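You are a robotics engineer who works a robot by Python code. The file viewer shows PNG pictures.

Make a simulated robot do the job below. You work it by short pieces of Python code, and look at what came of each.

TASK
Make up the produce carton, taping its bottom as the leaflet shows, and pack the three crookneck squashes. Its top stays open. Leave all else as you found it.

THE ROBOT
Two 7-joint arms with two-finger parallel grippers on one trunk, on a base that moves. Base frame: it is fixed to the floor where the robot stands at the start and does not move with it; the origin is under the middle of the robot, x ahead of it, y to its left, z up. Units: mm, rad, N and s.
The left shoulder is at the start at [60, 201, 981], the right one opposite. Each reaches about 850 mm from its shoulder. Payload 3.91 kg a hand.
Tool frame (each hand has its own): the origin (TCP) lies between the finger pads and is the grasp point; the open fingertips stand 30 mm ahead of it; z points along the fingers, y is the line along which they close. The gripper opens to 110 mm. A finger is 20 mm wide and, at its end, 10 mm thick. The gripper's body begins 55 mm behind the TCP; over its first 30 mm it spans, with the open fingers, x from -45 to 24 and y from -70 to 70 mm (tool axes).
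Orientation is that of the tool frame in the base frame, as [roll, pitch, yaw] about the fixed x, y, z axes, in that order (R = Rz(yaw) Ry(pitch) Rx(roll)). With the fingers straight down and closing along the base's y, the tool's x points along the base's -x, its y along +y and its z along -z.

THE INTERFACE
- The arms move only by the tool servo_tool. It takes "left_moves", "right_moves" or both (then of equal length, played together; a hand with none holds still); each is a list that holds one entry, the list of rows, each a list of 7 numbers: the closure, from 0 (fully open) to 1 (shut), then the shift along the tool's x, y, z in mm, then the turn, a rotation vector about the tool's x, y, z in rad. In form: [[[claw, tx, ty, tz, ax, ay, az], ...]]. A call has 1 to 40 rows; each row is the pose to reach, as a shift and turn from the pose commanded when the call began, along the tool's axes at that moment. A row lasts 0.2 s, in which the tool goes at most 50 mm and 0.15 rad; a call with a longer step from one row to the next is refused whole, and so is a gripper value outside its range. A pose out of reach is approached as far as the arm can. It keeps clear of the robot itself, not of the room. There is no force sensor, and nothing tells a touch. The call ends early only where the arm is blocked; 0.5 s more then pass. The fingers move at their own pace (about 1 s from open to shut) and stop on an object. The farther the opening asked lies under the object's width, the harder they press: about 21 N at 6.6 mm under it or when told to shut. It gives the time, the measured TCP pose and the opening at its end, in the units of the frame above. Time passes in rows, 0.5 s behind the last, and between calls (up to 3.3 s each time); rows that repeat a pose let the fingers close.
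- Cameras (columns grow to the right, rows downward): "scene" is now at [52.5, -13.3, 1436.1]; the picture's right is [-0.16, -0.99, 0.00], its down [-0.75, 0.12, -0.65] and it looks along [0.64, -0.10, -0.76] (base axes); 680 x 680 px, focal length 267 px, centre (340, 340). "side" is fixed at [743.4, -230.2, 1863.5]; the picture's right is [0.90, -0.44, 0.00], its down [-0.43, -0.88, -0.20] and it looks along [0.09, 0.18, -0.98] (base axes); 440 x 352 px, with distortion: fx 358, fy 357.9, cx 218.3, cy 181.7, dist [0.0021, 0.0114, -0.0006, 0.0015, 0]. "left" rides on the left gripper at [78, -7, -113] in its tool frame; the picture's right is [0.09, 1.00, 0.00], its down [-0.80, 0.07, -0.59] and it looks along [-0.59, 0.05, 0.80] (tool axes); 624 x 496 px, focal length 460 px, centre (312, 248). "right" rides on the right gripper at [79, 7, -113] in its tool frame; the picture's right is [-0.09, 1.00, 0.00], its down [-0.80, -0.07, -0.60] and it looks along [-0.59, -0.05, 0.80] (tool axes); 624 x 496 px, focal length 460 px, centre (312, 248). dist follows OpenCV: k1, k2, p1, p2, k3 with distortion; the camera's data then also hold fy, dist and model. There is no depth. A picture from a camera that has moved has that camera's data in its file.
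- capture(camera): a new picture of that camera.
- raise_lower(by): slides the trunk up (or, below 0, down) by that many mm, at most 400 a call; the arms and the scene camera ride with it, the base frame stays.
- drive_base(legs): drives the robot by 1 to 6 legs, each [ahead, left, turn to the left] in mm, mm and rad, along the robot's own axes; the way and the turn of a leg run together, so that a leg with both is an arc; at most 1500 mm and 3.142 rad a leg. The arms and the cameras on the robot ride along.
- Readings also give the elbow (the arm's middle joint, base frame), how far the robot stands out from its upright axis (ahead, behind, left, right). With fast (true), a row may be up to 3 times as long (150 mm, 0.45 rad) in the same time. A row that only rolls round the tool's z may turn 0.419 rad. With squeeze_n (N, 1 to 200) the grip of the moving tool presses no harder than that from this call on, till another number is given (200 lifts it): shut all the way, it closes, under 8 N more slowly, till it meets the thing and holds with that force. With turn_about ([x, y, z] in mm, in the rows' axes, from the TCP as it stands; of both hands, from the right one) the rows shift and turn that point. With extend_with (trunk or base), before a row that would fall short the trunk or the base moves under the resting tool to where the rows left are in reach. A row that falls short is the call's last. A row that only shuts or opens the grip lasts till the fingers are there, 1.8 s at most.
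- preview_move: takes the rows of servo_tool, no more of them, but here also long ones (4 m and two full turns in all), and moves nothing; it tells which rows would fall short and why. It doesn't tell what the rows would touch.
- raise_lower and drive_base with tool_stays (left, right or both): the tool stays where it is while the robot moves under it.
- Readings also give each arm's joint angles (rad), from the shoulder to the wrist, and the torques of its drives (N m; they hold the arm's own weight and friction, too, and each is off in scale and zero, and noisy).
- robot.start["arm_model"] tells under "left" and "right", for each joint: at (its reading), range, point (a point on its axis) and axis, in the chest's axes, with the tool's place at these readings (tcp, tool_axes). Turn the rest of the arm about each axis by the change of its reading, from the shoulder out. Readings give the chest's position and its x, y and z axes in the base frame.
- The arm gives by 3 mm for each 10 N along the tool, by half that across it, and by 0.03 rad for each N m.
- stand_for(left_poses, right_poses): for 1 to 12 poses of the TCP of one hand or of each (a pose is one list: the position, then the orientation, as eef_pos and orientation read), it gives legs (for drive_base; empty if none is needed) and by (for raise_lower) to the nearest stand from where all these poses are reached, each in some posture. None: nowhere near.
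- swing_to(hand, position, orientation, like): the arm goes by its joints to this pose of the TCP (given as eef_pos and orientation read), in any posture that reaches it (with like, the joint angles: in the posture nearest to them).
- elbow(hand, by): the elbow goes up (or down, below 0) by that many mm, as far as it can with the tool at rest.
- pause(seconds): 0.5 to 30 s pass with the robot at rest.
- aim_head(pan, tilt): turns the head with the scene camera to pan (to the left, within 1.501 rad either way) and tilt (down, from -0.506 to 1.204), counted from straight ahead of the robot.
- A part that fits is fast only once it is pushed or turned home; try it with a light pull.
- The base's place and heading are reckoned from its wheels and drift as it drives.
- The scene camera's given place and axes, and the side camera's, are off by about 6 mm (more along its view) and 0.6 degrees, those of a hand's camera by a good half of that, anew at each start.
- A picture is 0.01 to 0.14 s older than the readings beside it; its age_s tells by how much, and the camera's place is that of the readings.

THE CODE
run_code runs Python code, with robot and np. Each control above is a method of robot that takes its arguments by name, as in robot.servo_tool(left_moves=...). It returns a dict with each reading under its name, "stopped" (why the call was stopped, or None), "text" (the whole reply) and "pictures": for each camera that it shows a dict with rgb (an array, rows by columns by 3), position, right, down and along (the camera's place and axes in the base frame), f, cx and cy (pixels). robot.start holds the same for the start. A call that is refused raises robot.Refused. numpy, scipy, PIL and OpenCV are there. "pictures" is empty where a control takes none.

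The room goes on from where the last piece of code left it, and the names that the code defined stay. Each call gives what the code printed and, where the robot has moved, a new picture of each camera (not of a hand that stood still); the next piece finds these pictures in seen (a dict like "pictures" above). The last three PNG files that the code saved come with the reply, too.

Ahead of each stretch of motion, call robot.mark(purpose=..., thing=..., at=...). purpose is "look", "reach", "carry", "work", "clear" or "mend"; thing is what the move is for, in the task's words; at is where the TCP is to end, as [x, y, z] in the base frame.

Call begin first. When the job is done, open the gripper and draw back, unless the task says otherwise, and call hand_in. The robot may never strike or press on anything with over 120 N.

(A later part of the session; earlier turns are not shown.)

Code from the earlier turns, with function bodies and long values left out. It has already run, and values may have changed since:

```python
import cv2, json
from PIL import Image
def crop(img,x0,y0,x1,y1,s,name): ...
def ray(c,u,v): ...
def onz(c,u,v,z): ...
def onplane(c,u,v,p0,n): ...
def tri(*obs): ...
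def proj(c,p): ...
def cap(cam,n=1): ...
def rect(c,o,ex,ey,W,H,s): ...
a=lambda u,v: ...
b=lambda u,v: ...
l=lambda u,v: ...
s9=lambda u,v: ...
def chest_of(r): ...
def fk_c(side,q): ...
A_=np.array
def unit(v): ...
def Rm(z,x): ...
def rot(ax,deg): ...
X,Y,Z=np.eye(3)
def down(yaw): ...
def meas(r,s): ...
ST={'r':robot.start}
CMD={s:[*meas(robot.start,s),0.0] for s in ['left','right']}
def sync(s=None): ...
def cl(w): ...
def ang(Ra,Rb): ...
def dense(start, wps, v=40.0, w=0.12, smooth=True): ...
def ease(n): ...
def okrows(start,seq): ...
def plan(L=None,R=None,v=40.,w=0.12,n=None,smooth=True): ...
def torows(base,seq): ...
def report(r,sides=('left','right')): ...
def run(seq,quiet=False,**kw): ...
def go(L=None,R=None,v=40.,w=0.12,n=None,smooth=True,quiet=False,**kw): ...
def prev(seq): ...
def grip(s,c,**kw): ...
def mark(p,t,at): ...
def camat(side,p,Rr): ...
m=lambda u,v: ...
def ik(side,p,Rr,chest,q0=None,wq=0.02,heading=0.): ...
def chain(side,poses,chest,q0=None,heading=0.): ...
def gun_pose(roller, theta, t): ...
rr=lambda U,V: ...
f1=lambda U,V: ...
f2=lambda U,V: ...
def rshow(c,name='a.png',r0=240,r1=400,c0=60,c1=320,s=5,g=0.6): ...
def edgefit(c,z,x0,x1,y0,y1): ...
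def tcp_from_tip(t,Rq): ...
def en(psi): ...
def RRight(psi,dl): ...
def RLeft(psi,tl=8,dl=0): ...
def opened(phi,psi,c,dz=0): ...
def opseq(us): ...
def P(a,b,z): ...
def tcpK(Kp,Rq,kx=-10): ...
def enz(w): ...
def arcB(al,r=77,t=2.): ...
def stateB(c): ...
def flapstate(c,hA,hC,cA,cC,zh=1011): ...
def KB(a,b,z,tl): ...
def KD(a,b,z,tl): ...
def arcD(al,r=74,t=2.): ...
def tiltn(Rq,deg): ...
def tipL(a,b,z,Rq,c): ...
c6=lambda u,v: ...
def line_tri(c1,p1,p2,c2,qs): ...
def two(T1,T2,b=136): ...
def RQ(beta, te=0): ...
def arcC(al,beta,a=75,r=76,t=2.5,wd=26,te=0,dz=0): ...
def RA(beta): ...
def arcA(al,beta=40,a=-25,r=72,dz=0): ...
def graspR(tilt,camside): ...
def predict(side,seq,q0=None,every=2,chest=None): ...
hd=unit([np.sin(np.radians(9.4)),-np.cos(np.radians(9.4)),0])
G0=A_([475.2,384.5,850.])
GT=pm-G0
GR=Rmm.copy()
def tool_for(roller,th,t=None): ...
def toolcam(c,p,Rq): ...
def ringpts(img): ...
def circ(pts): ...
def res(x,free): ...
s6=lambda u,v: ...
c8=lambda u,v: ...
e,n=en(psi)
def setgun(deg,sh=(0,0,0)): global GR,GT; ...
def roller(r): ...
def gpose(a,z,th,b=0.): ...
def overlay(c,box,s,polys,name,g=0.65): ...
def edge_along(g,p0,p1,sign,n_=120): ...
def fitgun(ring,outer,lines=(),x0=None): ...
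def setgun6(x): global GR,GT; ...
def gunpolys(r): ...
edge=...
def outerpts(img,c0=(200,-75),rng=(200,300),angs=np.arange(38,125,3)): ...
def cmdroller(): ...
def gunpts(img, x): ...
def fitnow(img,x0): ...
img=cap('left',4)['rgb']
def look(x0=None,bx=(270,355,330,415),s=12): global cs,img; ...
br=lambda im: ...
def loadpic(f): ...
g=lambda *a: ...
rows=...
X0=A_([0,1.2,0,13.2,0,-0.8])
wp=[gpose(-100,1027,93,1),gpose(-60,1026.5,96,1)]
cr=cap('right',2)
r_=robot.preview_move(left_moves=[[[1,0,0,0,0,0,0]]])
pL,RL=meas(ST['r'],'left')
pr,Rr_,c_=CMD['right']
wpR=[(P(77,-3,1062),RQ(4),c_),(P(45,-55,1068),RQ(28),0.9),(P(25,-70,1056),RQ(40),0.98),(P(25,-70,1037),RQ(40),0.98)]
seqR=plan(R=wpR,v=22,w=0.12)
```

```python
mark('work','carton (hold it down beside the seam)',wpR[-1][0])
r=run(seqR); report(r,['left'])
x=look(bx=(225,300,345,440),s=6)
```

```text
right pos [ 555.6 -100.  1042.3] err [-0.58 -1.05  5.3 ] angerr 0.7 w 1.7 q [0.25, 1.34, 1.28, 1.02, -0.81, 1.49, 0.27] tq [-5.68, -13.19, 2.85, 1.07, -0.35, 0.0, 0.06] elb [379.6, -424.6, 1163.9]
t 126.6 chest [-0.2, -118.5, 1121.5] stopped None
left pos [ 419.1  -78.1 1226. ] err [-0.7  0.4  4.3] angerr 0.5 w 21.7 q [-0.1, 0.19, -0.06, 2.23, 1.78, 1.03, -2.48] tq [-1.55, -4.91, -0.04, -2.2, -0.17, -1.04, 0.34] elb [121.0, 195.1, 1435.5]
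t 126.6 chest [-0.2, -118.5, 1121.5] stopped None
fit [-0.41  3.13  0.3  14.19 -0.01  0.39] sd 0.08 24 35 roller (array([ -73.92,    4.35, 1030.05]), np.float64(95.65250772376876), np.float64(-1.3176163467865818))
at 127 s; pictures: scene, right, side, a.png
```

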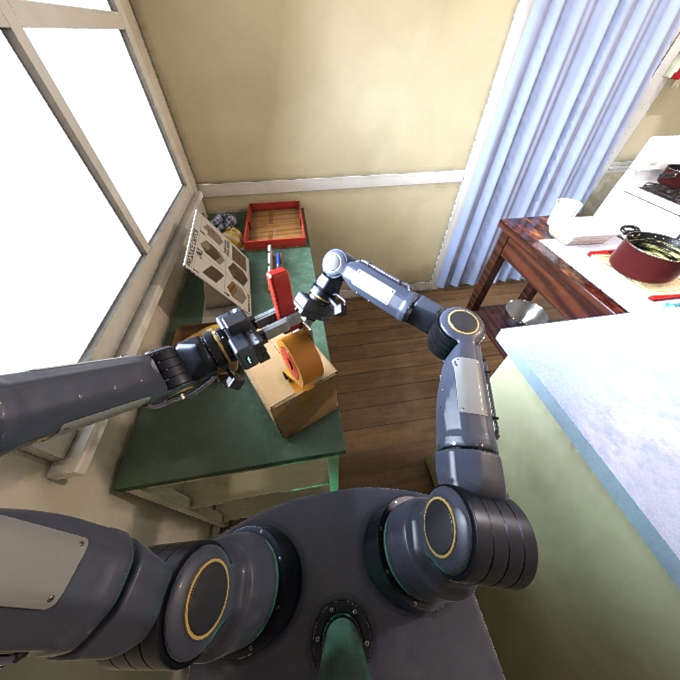

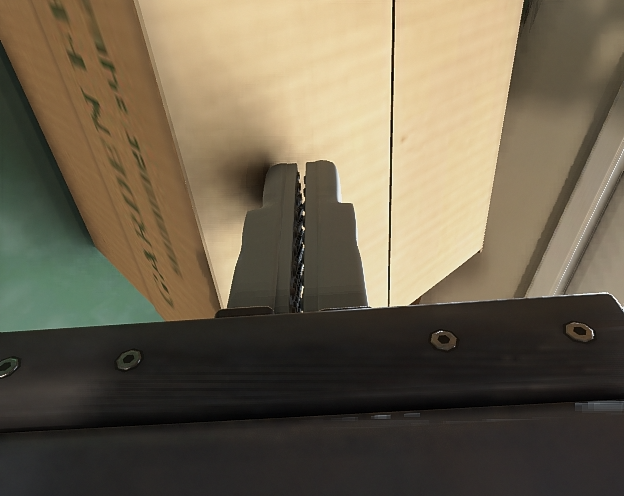

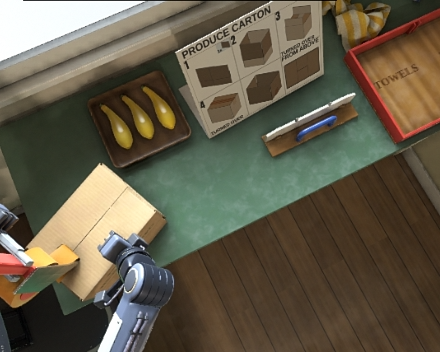

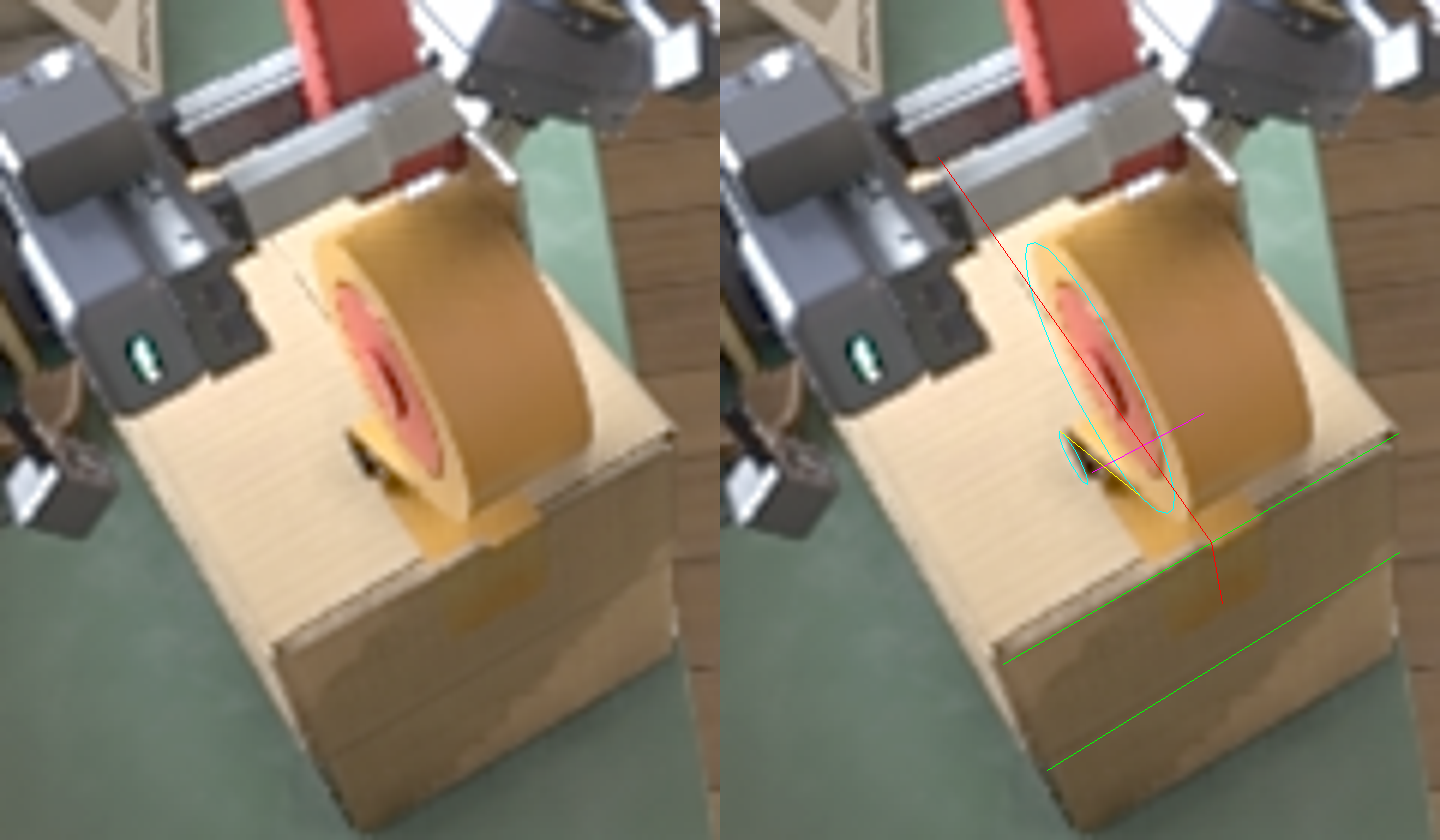

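```python
csd=cap('side',20); cr=cap('right',3); cs=cap('scene',10)
def topview(c,z=1014,s=3):
    im=br(rect(c,P(-170,-120,z),e,n,340,240,s)).copy()
    f=lambda a,b:(int(round((a+170)*s)),int(round((120-b)*s)))
    cv2.rectangle(im,f(-130.3,91),f(130.3,-91),(0,0,255),1); cv2.line(im,f(-160,0),f(-135,0),(255,0,0),1); cv2.line(im,f(135,0),f(160,0),(255,0,0),1)
    for a in range(-120,130,20): cv2.circle(im,f(a,0),1,(255,0,0),-1)
    return im
Image.fromarray(np.vstack([topview(csd),topview(cr)])).save('a.png')
crop(br(csd['rgb']),0,150,200,320,6,'b.png')
```

```text
at 127 s; pictures: a.png, b.png
```

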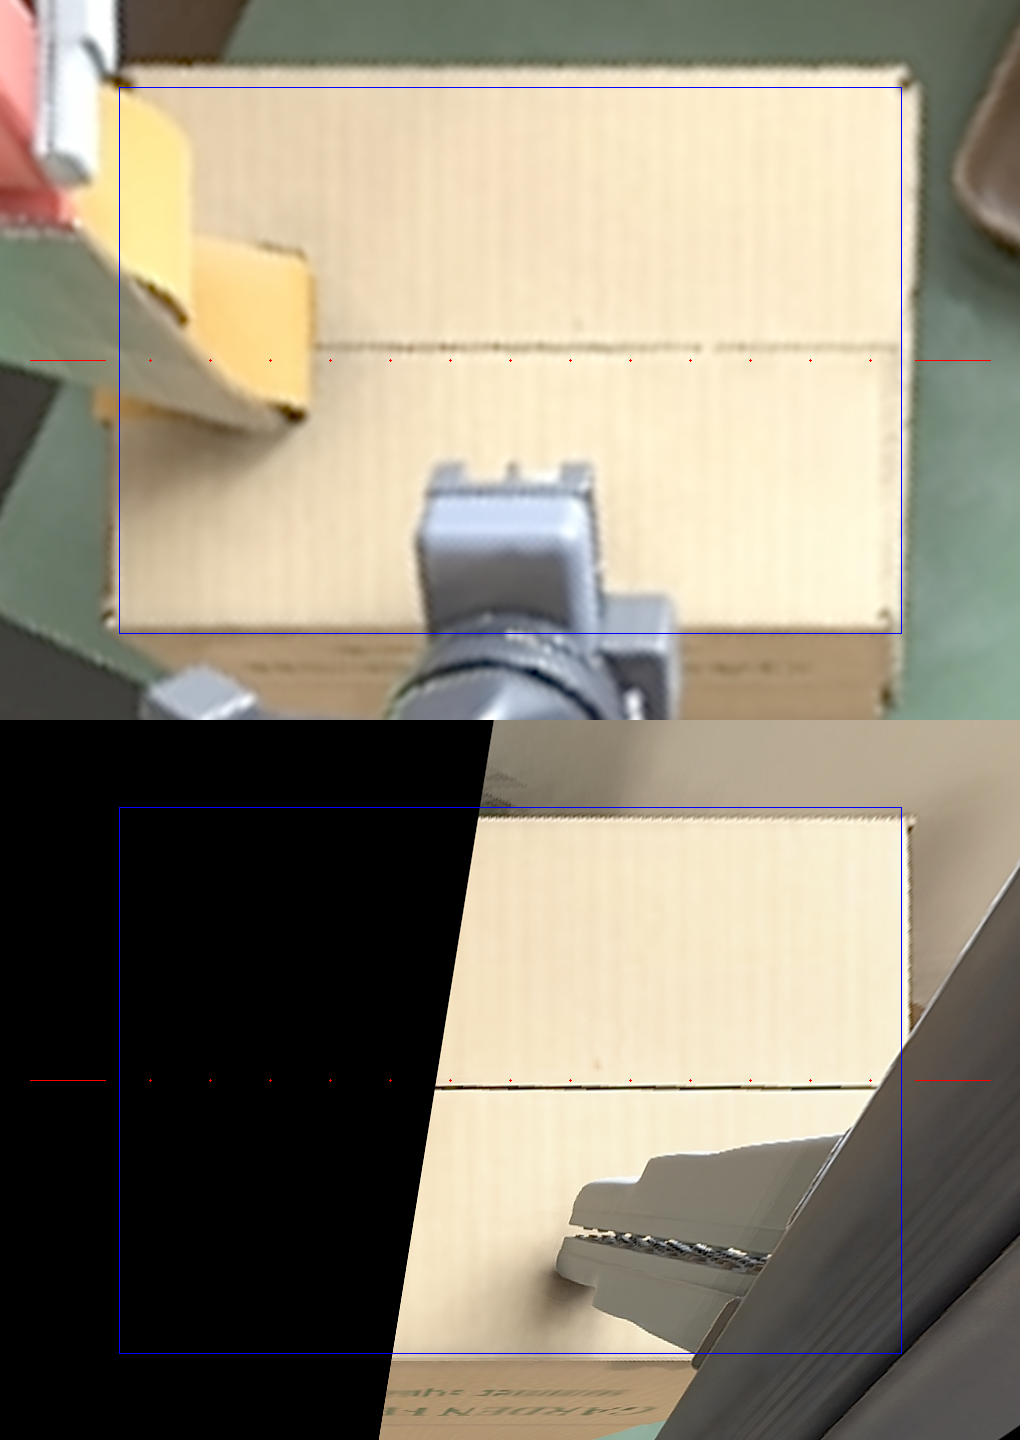

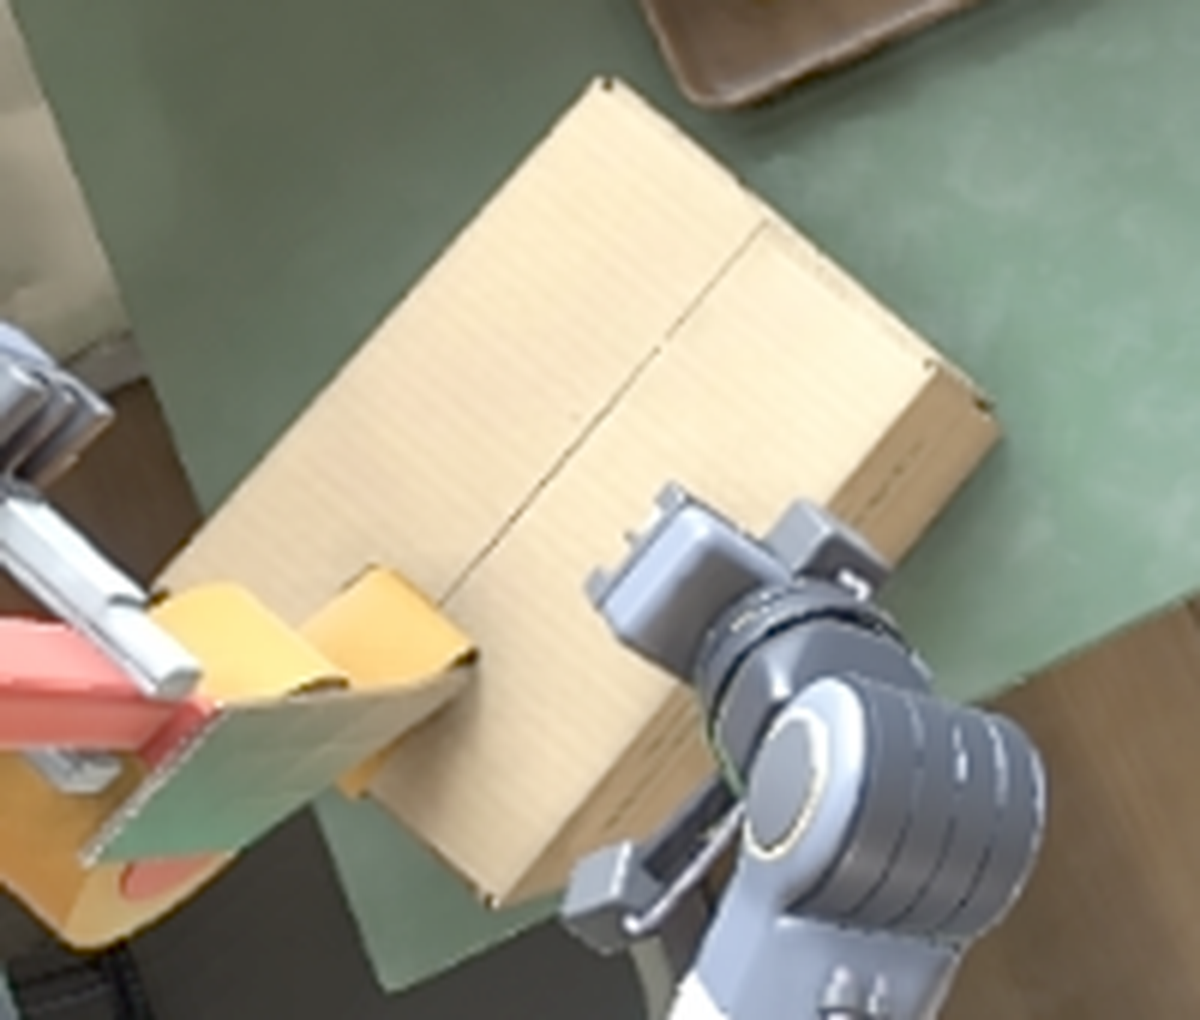

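```python
G0_old=G0.copy(); G0=G0-4*hd
X0=A_([0,1.8,0,13.6,0,-0.5]); setgun6(X0); print(cmdroller(),roller(ST['r']))
wp=[gpose(-50,1022.5,95,0),gpose(60,1022.5,93,-0.5),gpose(122,1022.7,88,-0.5)]
seq=plan(L=wp,v=15,w=0.05); print(len(seq['left'])); predict('left',seq['left'],every=5)
mark('work','tape along the bottom seam',wp[-1][0])
r=run(seq); print([l for l in r['text'].split('\n') if 'reach' in l])
x=look(bx=(215,290,345,440),s=6)
```

```text
(array([ -76.03,   -0.66, 1022.1 ]), np.float64(94.95602703925718), np.float64(0.307959529048609)) (array([ -75.1 ,    0.85, 1026.46]), np.float64(95.35113874003824), np.float64(0.06715694599667552))
17
 0 err 0 0 q -0.09  0.21 -0.07  2.21  1.77  1.05 -2.48 elb [ 130.  190. 1434.] wr [ 335.  108. 1214.]
 5 err 0 0 q -0.03  0.34 -0.11  1.99  1.66  1.11 -2.34 elb [ 170.  189. 1423.] wr [ 397.  137. 1215.]
10 err 0 0 q  0.02  0.48 -0.14  1.72  1.58  1.18 -2.18 elb [ 214.  189. 1403.] wr [ 463.  170. 1215.]
15 err 0 0 q  0.06  0.63 -0.16  1.43  1.53  1.23 -1.96 elb [ 257.  188. 1374.] wr [ 525.  200. 1215.]
16 err 0 0 q  0.07  0.64 -0.16  1.41  1.53  1.24 -1.94 elb [ 260.  188. 1372.] wr [ 529.  202. 1215.]
left pos [ 619.4   18.7 1225.9] err [-0.57  0.58  3.5 ] angerr 0.3 w 21.7 q [0.05, 0.63, -0.17, 1.42, 1.52, 1.24, -1.93] tq [-3.49, -13.04, 0.18, -3.73, -0.18, -0.7, -0.11] elb [258.1, 187.0, 1371.6]
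t 130.4 chest [1.1, -118.2, 1121.6] stopped None
[]
fit [-0.2   3.22  0.22 14.26 -0.    0.56] sd 0.08 24 35 roller (array([ 121.84,    4.76, 1025.66]), np.float64(88.0901079166821), np.float64(-1.685667534506739))
at 130 s; pictures: scene, left, side, a.png
```

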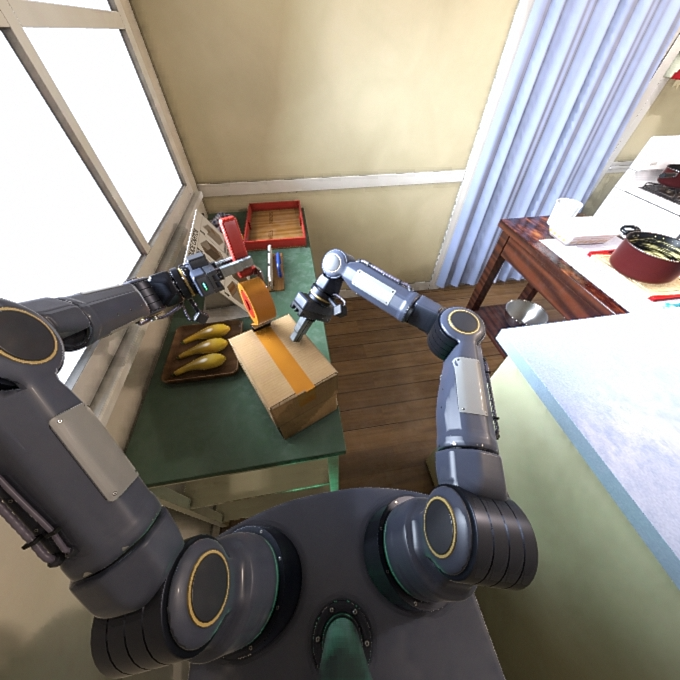

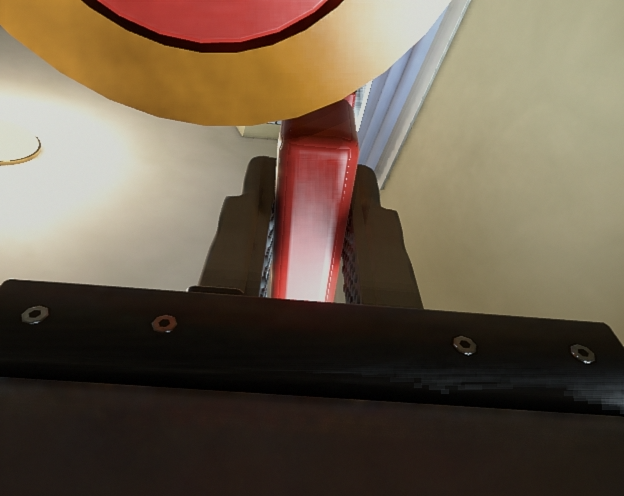

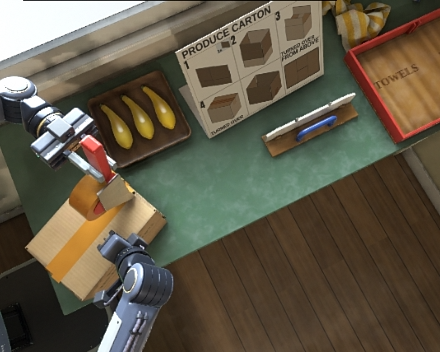

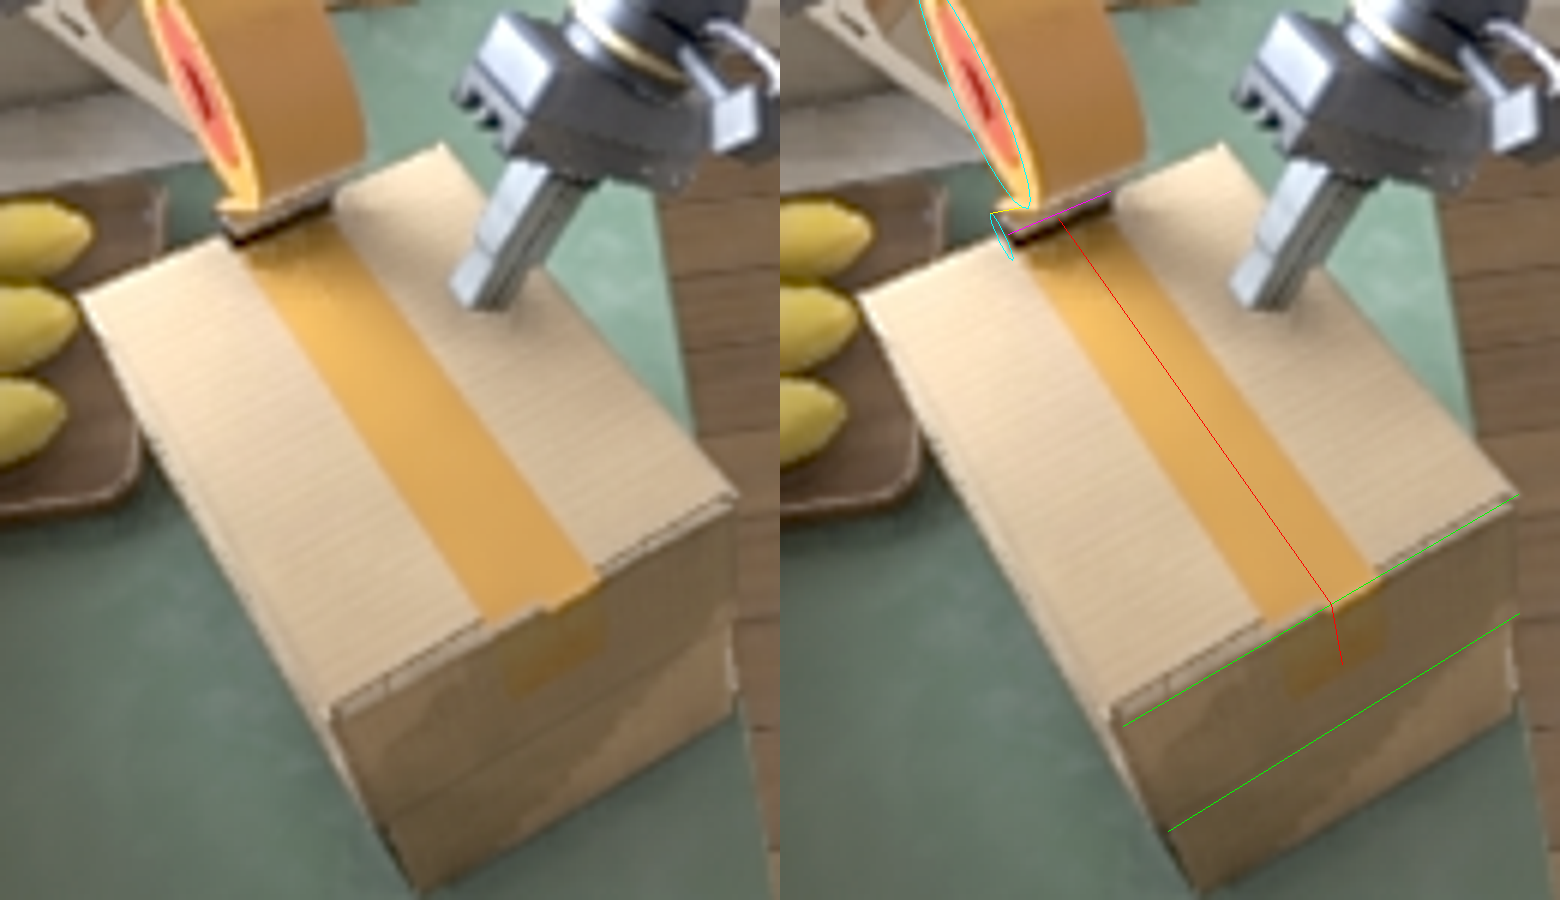

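```python
X0=A_([0,2.2,0,14.0,0,0]); setgun6(X0); print(cmdroller())
def gp2(a,z,th,tw=0.,de=0.,dz=0.,b=0.5):
    p,Rq,c=gpose(a,z,th,b); return (p+de*e+dz*Z,rot(n,tw)@Rq,c)
wp=[gp2(126,1026,78,0,0,-2),gp2(131,1026,63,0,0,-1),gp2(138,1023.5,57,0,-1,-1),gp2(143,1018,56,2,-1.5,0),gp2(145,1010,56,6,-2,1),gp2(145,1000,56,8,-2,1.5),gp2(145,957,56,8,-2,1.5)]
seq=plan(L=wp,v=12,w=0.07,smooth=False); print(len(seq['left'])); predict('left',seq['left'],every=3); _=prev(seq)
```

```text
(array([ 121.93,    0.28, 1022.34]), np.float64(88.00126751631723), np.float64(-0.39435333300054565))
19
 0 err 0 0 q  0.06  0.65 -0.17  1.41  1.53  1.24 -1.92 elb [ 263.  188. 1371.] wr [ 532.  203. 1215.]
 3 err 0 0 q  0.09  0.72 -0.18  1.27  1.52  1.27 -1.72 elb [ 282.  189. 1354.] wr [ 558.  218. 1211.]
 6 err 0 0 q  0.12  0.82 -0.18  1.10  1.51  1.29 -1.50 elb [ 305.  189. 1329.] wr [ 587.  232. 1202.]
 9 err 0 0 q  0.15  0.93 -0.19  0.92  1.51  1.32 -1.27 elb [ 328.  189. 1298.] wr [ 615.  245. 1190.]
12 err 0 0 q  0.18  1.04 -0.20  0.76  1.50  1.33 -1.06 elb [ 346.  190. 1266.] wr [ 636.  256. 1172.]
15 err 0 0 q  0.19  1.08 -0.19  0.77  1.52  1.34 -1.06 elb [ 352.  192. 1252.] wr [ 636.  256. 1139.]
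18 err 0 0 q  0.21  1.12 -0.19  0.78  1.52  1.34 -1.10 elb [ 357.  193. 1240.] wr [ 636.  256. 1116.]
every row is in reach
at 130 s; pictures: scene, side
```

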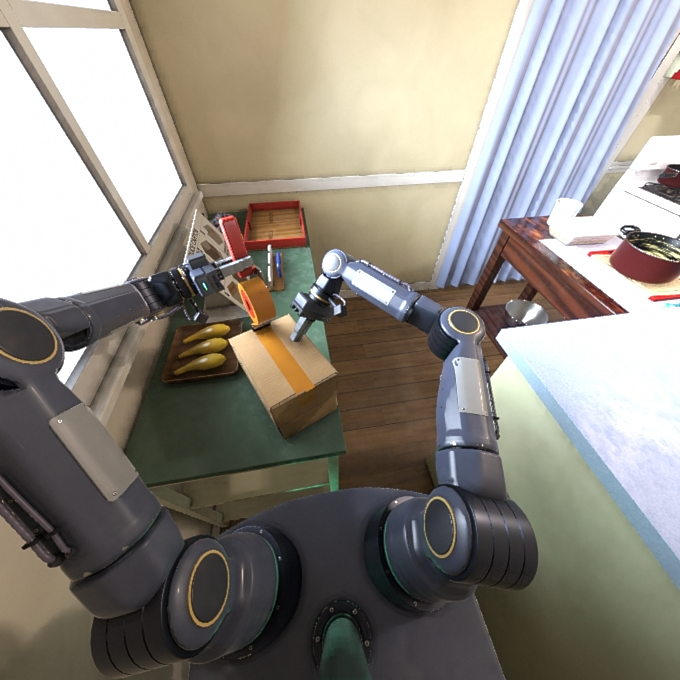

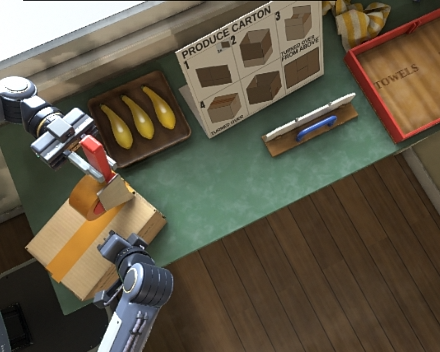

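```python
wp=[gp2(126,1026,78,0,0,-2),gp2(131,1026,63,0,0,-0.5),gp2(139,1023.5,57,0,0,0.5),gp2(144.5,1017,56,0,0,1),gp2(145,1008,56,1,0,1.5),gp2(145,1002,56,7,-2,1.5)]
seq=plan(L=wp,v=12,w=0.06,smooth=False); print(len(seq['left']))
mark('work','tape round the far edge',wp[-1][0])
r=run(seq); print([l for l in r['text'].split('\n') if 'reach' in l])
def look2(phs=(0,6,-6),bx=(215,270,345,400),s=6):
    global cs,img
    cs=cap('scene',8); img=cap('left',3)['rgb']; best=None
    for ph in phs:
        x=X0.copy(); x[2]=ph; o=fitnow(img,x); sc=o[1]/(min(o[2],30)+min(o[3],30))
        if best is None or sc<best[0]: best=(sc,o)
    x,sd,n1,n2=best[1]; setgun6(x); print('fit',x,'sd %.2f'%sd,n1,n2,'roller',roller(ST['r']))
    overlay(cs,bx,s,gunpolys(ST['r'])+edge,'a.png'); setgun6(X0); return x
x=look2()
csd=cap('side',10); crop(br(csd['rgb']),60,110,220,270,6,'b.png')
```

```text
16
left pos [ 733.7   78.3 1166. ] err [ 1.84  3.81 -0.9 ] angerr 1.6 w 24.3 q [0.19, 1.04, -0.17, 0.77, 1.48, 1.32, -1.05] tq [-8.59, -23.07, 2.27, -6.22, 1.78, 0.95, 0.9] elb [343.8, 194.5, 1263.1]
t 134.0 chest [1.2, -117.9, 1122.0] stopped None
[]
fit [ 3.15  4.49  7.73 16.27  0.    0.87] sd 0.11 19 34 roller (array([149.4 ,   9.5 , 998.42]), np.float64(58.032505807630834), np.float64(-2.1827019107629053))
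at 134 s; pictures: scene, left, side, a.png, b.png
```

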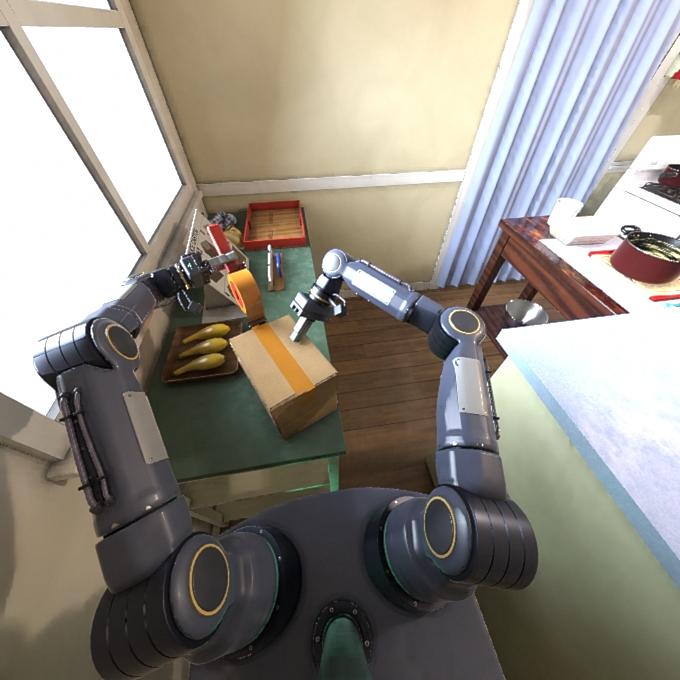

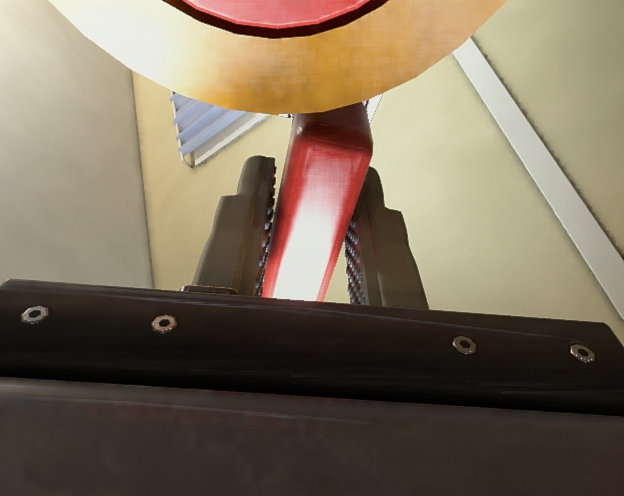

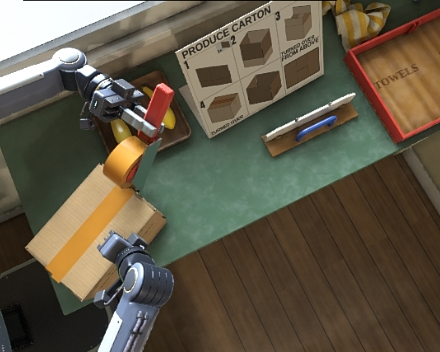

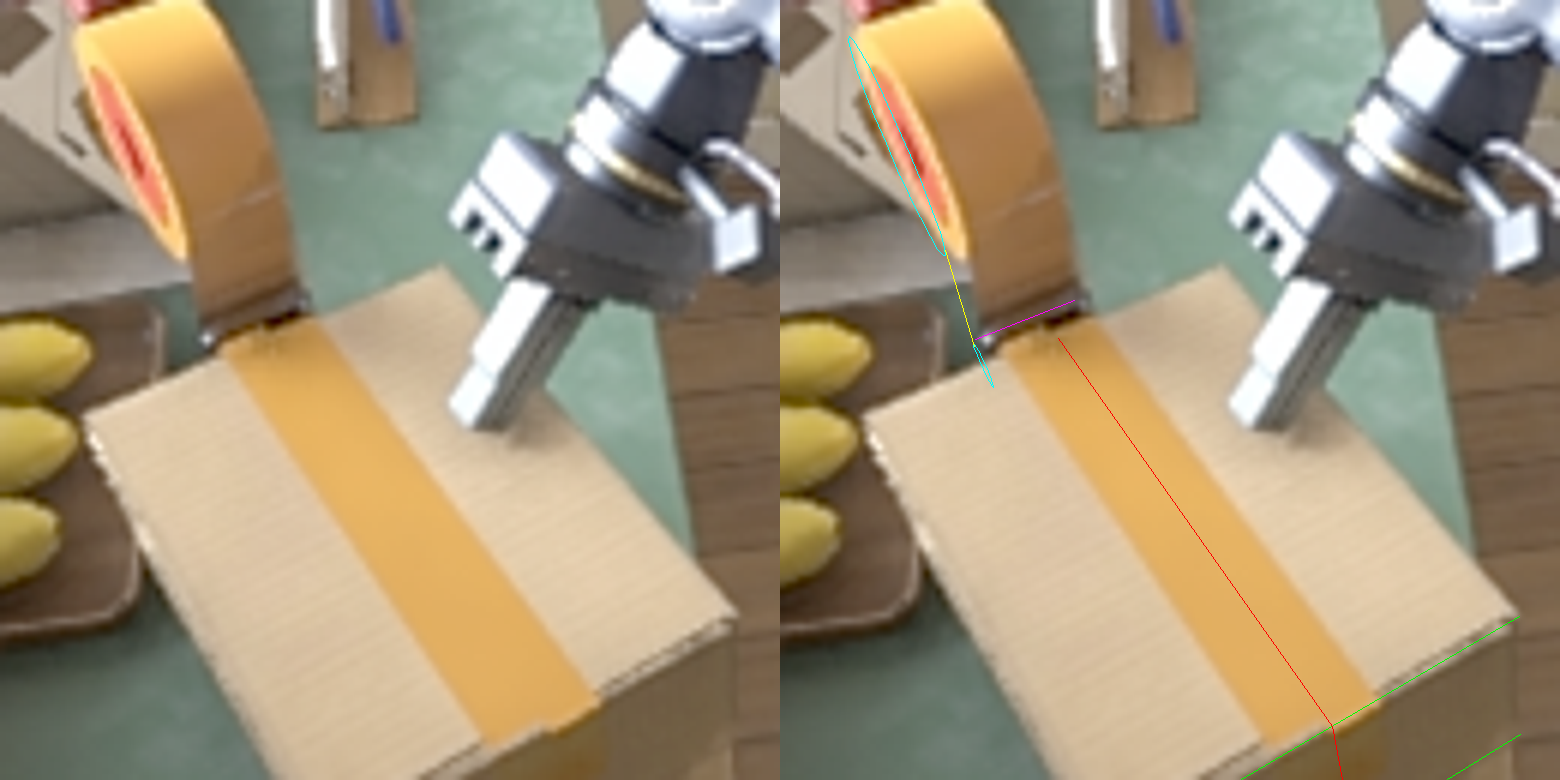

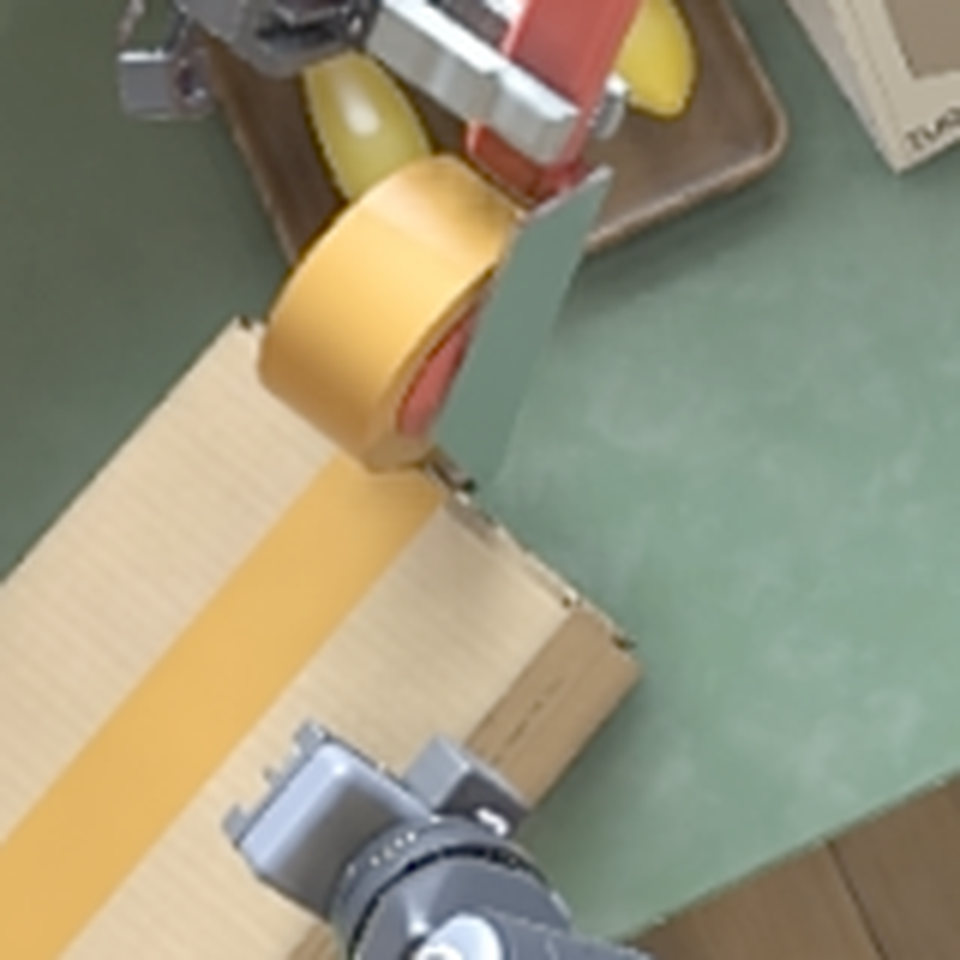

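```python
X0=A_([1.0,3.5,0,16.0,0,0.5]); setgun6(X0); print(cmdroller())
wp=[gp2(148,988,54,8.5,-3,1,b=-1),gp2(148,955,54,8.5,-3,1,b=-2)]
seq=plan(L=wp,v=8,w=0.04,smooth=False); print(len(seq['left'])); predict('left',seq['left'],every=4)
mark('work','tape down the far end wall',wp[-1][0])
r=run(seq); print([l for l in r['text'].split('\n') if 'reach' in l]); report(r,['right'])
x=look2((6,10))
csd=cap('side',10); crop(br(csd['rgb']),60,110,220,270,6,'b.png')
```

```text
(array([ 122.57,    3.6 , 1017.54]), np.float64(49.03726661299233), np.float64(-1.1139582360671354))
9
 0 err 0 0 q  0.19  1.05 -0.17  0.76  1.49  1.32 -1.03 elb [ 348.  194. 1260.] wr [ 637.  256. 1159.]
 4 err 0 0 q  0.21  1.10 -0.17  0.75  1.50  1.30 -1.01 elb [ 354.  195. 1245.] wr [ 639.  256. 1134.]
 8 err 0 0 q  0.22  1.14 -0.16  0.75  1.51  1.30 -1.05 elb [ 359.  196. 1234.] wr [ 640.  255. 1111.]
left pos [ 739.7   81.5 1114.7] err [-0.72  4.58 -1.9 ] angerr 1.7 w 24.7 q [0.21, 1.12, -0.19, 0.76, 1.52, 1.31, -1.07] tq [-8.08, -22.78, 2.53, -6.32, 1.75, 1.2, 0.84] elb [354.9, 195.2, 1241.1]
t 136.0 chest [2.6, -117.4, 1120.8] stopped None
[]
right pos [ 555.6  -98.6 1042.8] err [-0.58  0.35  5.8 ] angerr 0.7 w 1.3 q [0.26, 1.34, 1.28, 1.03, -0.81, 1.49, 0.27] tq [-5.41, -13.3, 3.13, -0.05, -0.58, -0.19, -0.05] elb [378.6, -422.8, 1165.4]
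t 136.0 chest [2.6, -117.4, 1120.8] stopped None
fit [ 0.69  3.25  9.25 15.16  0.01  0.57] sd 0.06 18 34 roller (array([151.38,   4.92, 951.88]), np.float64(56.11165518583015), np.float64(-0.7404434187090857))
at 136 s; pictures: scene, left, side, a.png, b.png
```

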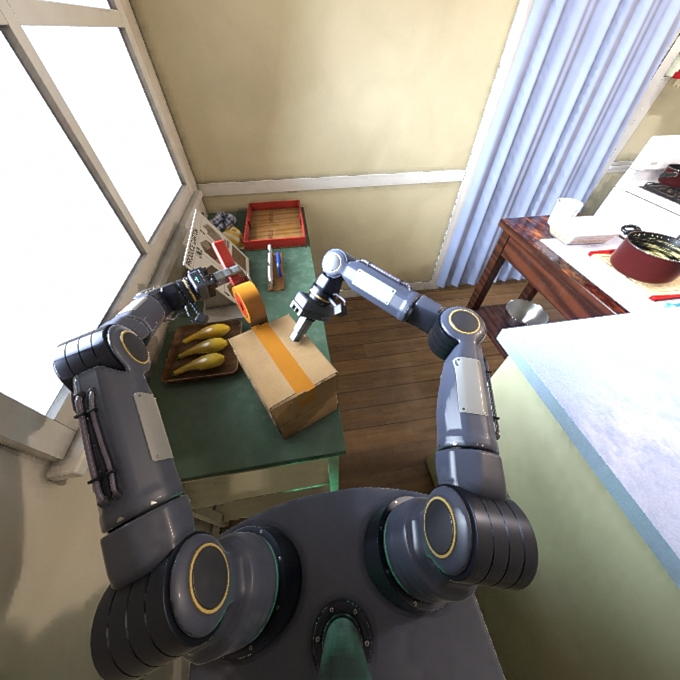

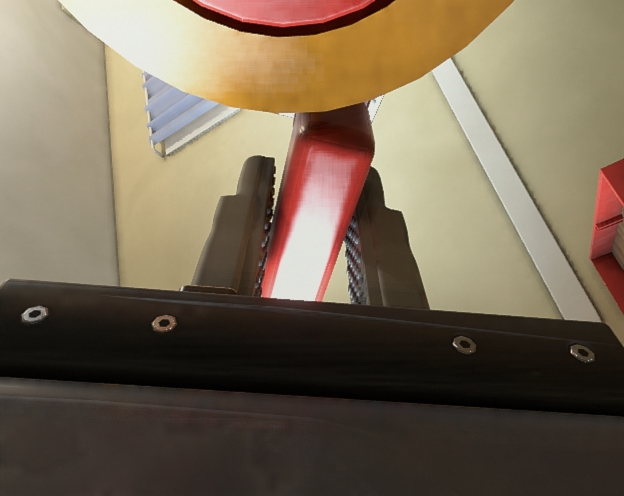

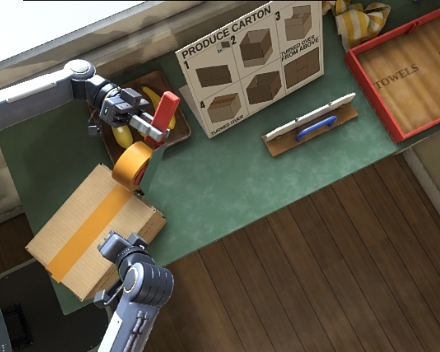

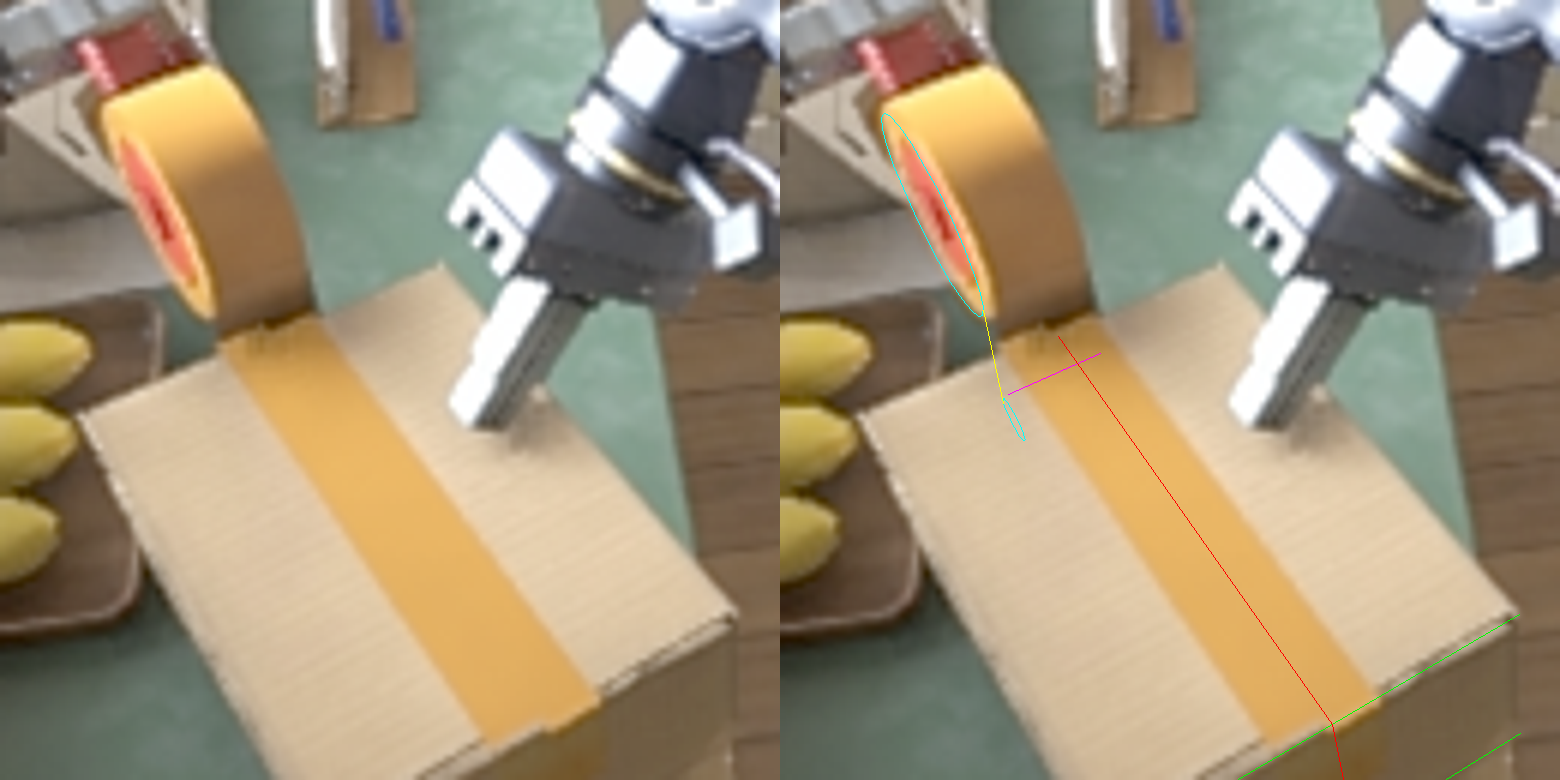

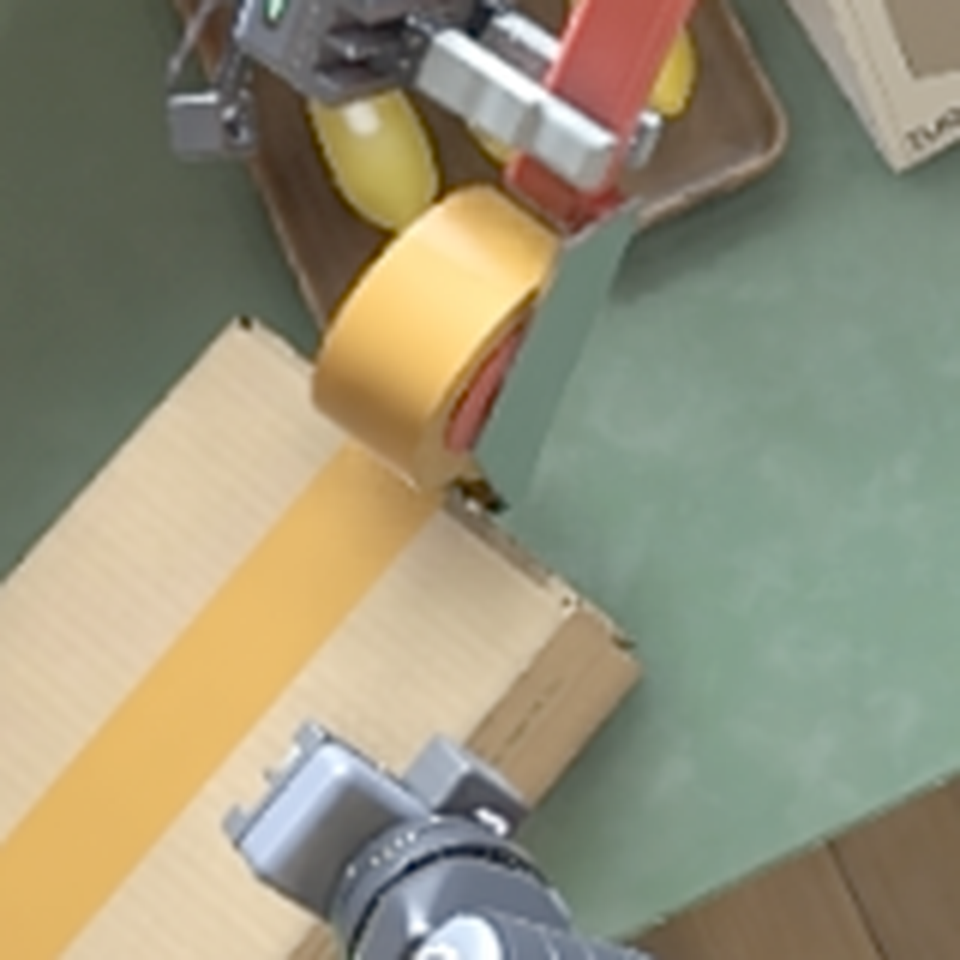

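```python
csd=cap('side',40)
setgun6(x)
p,Rq=meas(ST['r'],'left'); Rgun=Rq@GR.T; ro=p-Rgun@GT; f=lambda v:ro+Rgun@A_(v,float); t=np.linspace(0,2*np.pi,25)
setgun6(X0)
im=br(rect(csd,P(90,-90,1014),e,n,110,130,7)).copy(); im2=im.copy()
cp=A_(csd['position'])
def q(w):
    w=cp+(w-cp)*(1014-cp[2])/(w[2]-cp[2]); a=enz(w); return [int((a[0]-90)*7),int((40-a[1])*7)]
for col,pl in [((0,255,255),[f([12*np.cos(a_),12*np.sin(a_),-25]) for a_ in t]),((255,0,255),[f([-19,-17,25]),f([-19,-17,-25])]),((0,255,255),[f([-39+51*np.cos(a_),-117+51*np.sin(a_),-25]) for a_ in t]),((0,0,255),[P(130.3,40,1011),P(130.3,-91,1011)])]:
    cv2.polylines(im2,[A_([q(w) for w in pl],np.int32)],False,col,1)
Image.fromarray(np.hstack([im,im2])).save('a.png')
```

```text
at 136 s; pictures: a.png
```

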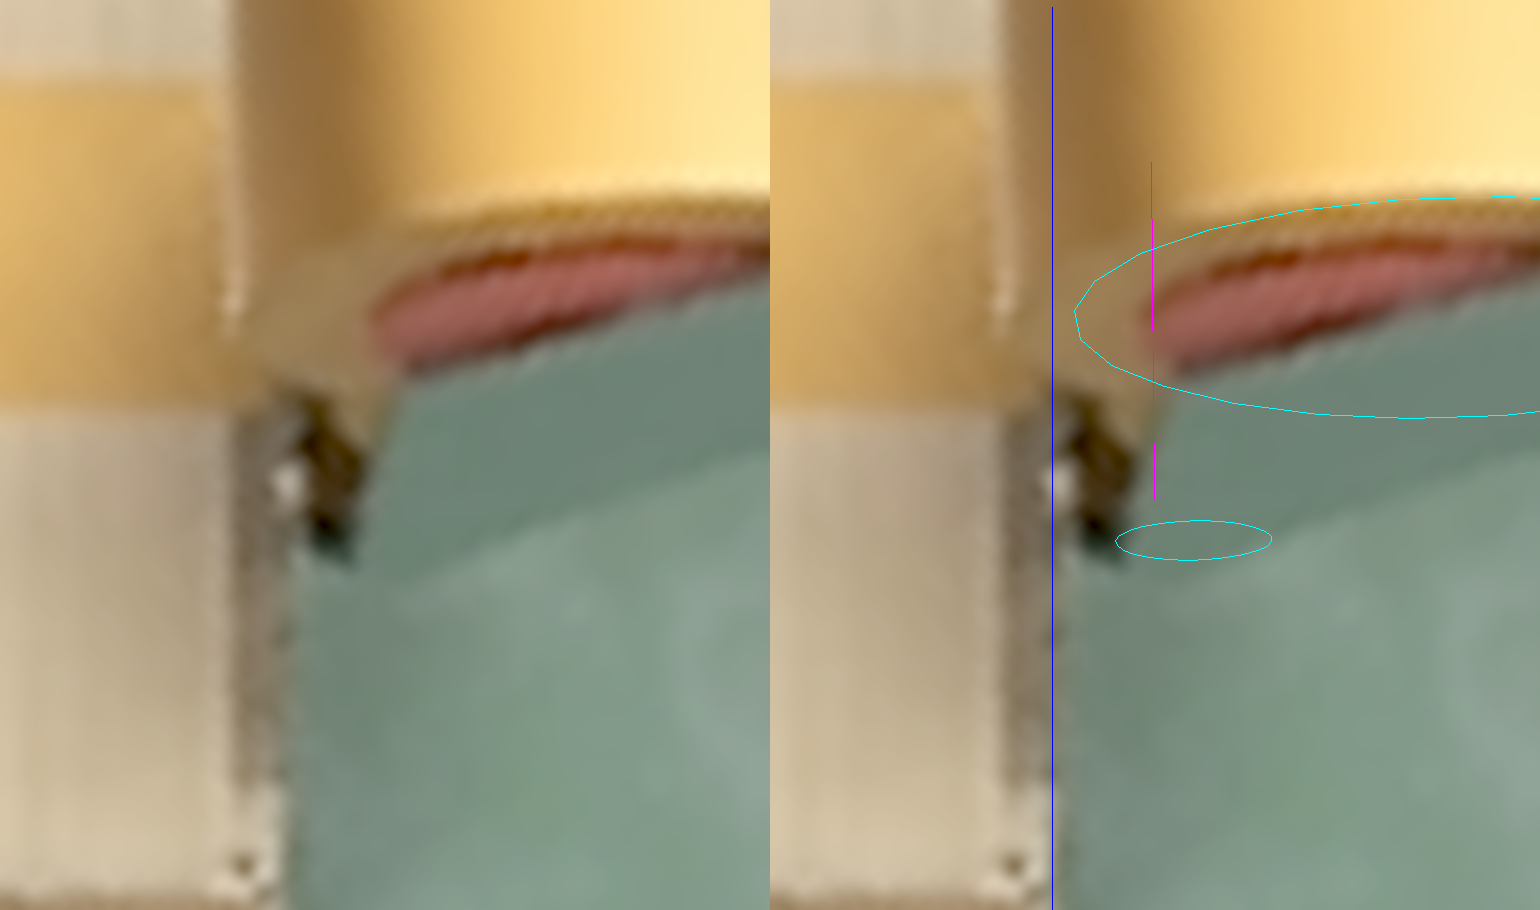

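```python
X0=A_([0.7,3.3,0,15.5,0,0.5]); setgun6(X0)
wp=[gp2(149,954,66,9,-3,1,b=-2),gp2(151,954,75,9,-3,1,b=-2),gp2(154,954,85,9,-3,1,b=-2)]
seq=plan(L=wp,v=20,w=0.08,smooth=False); print(len(seq['left']))
mark('work','cut the tape on the blade',wp[-1][0])
r=run(seq); x=look2((6,10))
csd=cap('side',6); crop(br(csd['rgb']),60,110,220,270,5,'b.png')
wp=[gp2(163,958,85,0,b=0),gp2(178,985,80,0,b=2),gp2(180,1050,76,0,b=10)]
mark('carry','tape gun',wp[-1][0])
r=go(L=wp,v=25,w=0.08); x=look2((0,))
csd=cap('side',6); crop(br(csd['rgb']),60,110,220,270,5,'c.png')
```

```text
9
left pos [ 658.4   38.4 1167.2] err [ 2.7   2.9  11.81] angerr 1.8 w 27.6 q [0.13, 0.81, -0.15, 1.29, 1.57, 1.27, -1.83] tq [-4.34, -6.47, -1.41, 2.84, -3.11, -0.47, 0.67] elb [301.0, 194.2, 1330.0]
t 138.3 chest [0.6, -116.4, 1122.0] stopped None
fit [ 0.08  3.59 16.31 12.45  0.    0.2 ] sd 0.07 23 37 roller (array([183.31,   2.72, 969.57]), np.float64(93.96857918696506), np.float64(-0.8875943803945945))
left pos [ 705.2   74.8 1243.2] err [ 0.77  2.18 -1.22] angerr 1.0 w 21.9 q [0.14, 0.85, -0.17, 0.91, 1.47, 1.3, -1.45] tq [-7.29, -21.41, 2.45, -8.07, 2.08, 0.31, 0.25] elb [309.7, 193.6, 1319.0]
t 140.4 chest [0.5, -118.1, 1121.8] stopped None
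fit [-0.31  4.06  0.56 12.75 -0.01  0.22] sd 0.09 27 36 roller (array([ 184.89,   17.87, 1050.7 ]), np.float64(76.65521243863815), np.float64(-1.750499344032517))
at 140 s; pictures: scene, left, side, b.png, a.png, c.png
```

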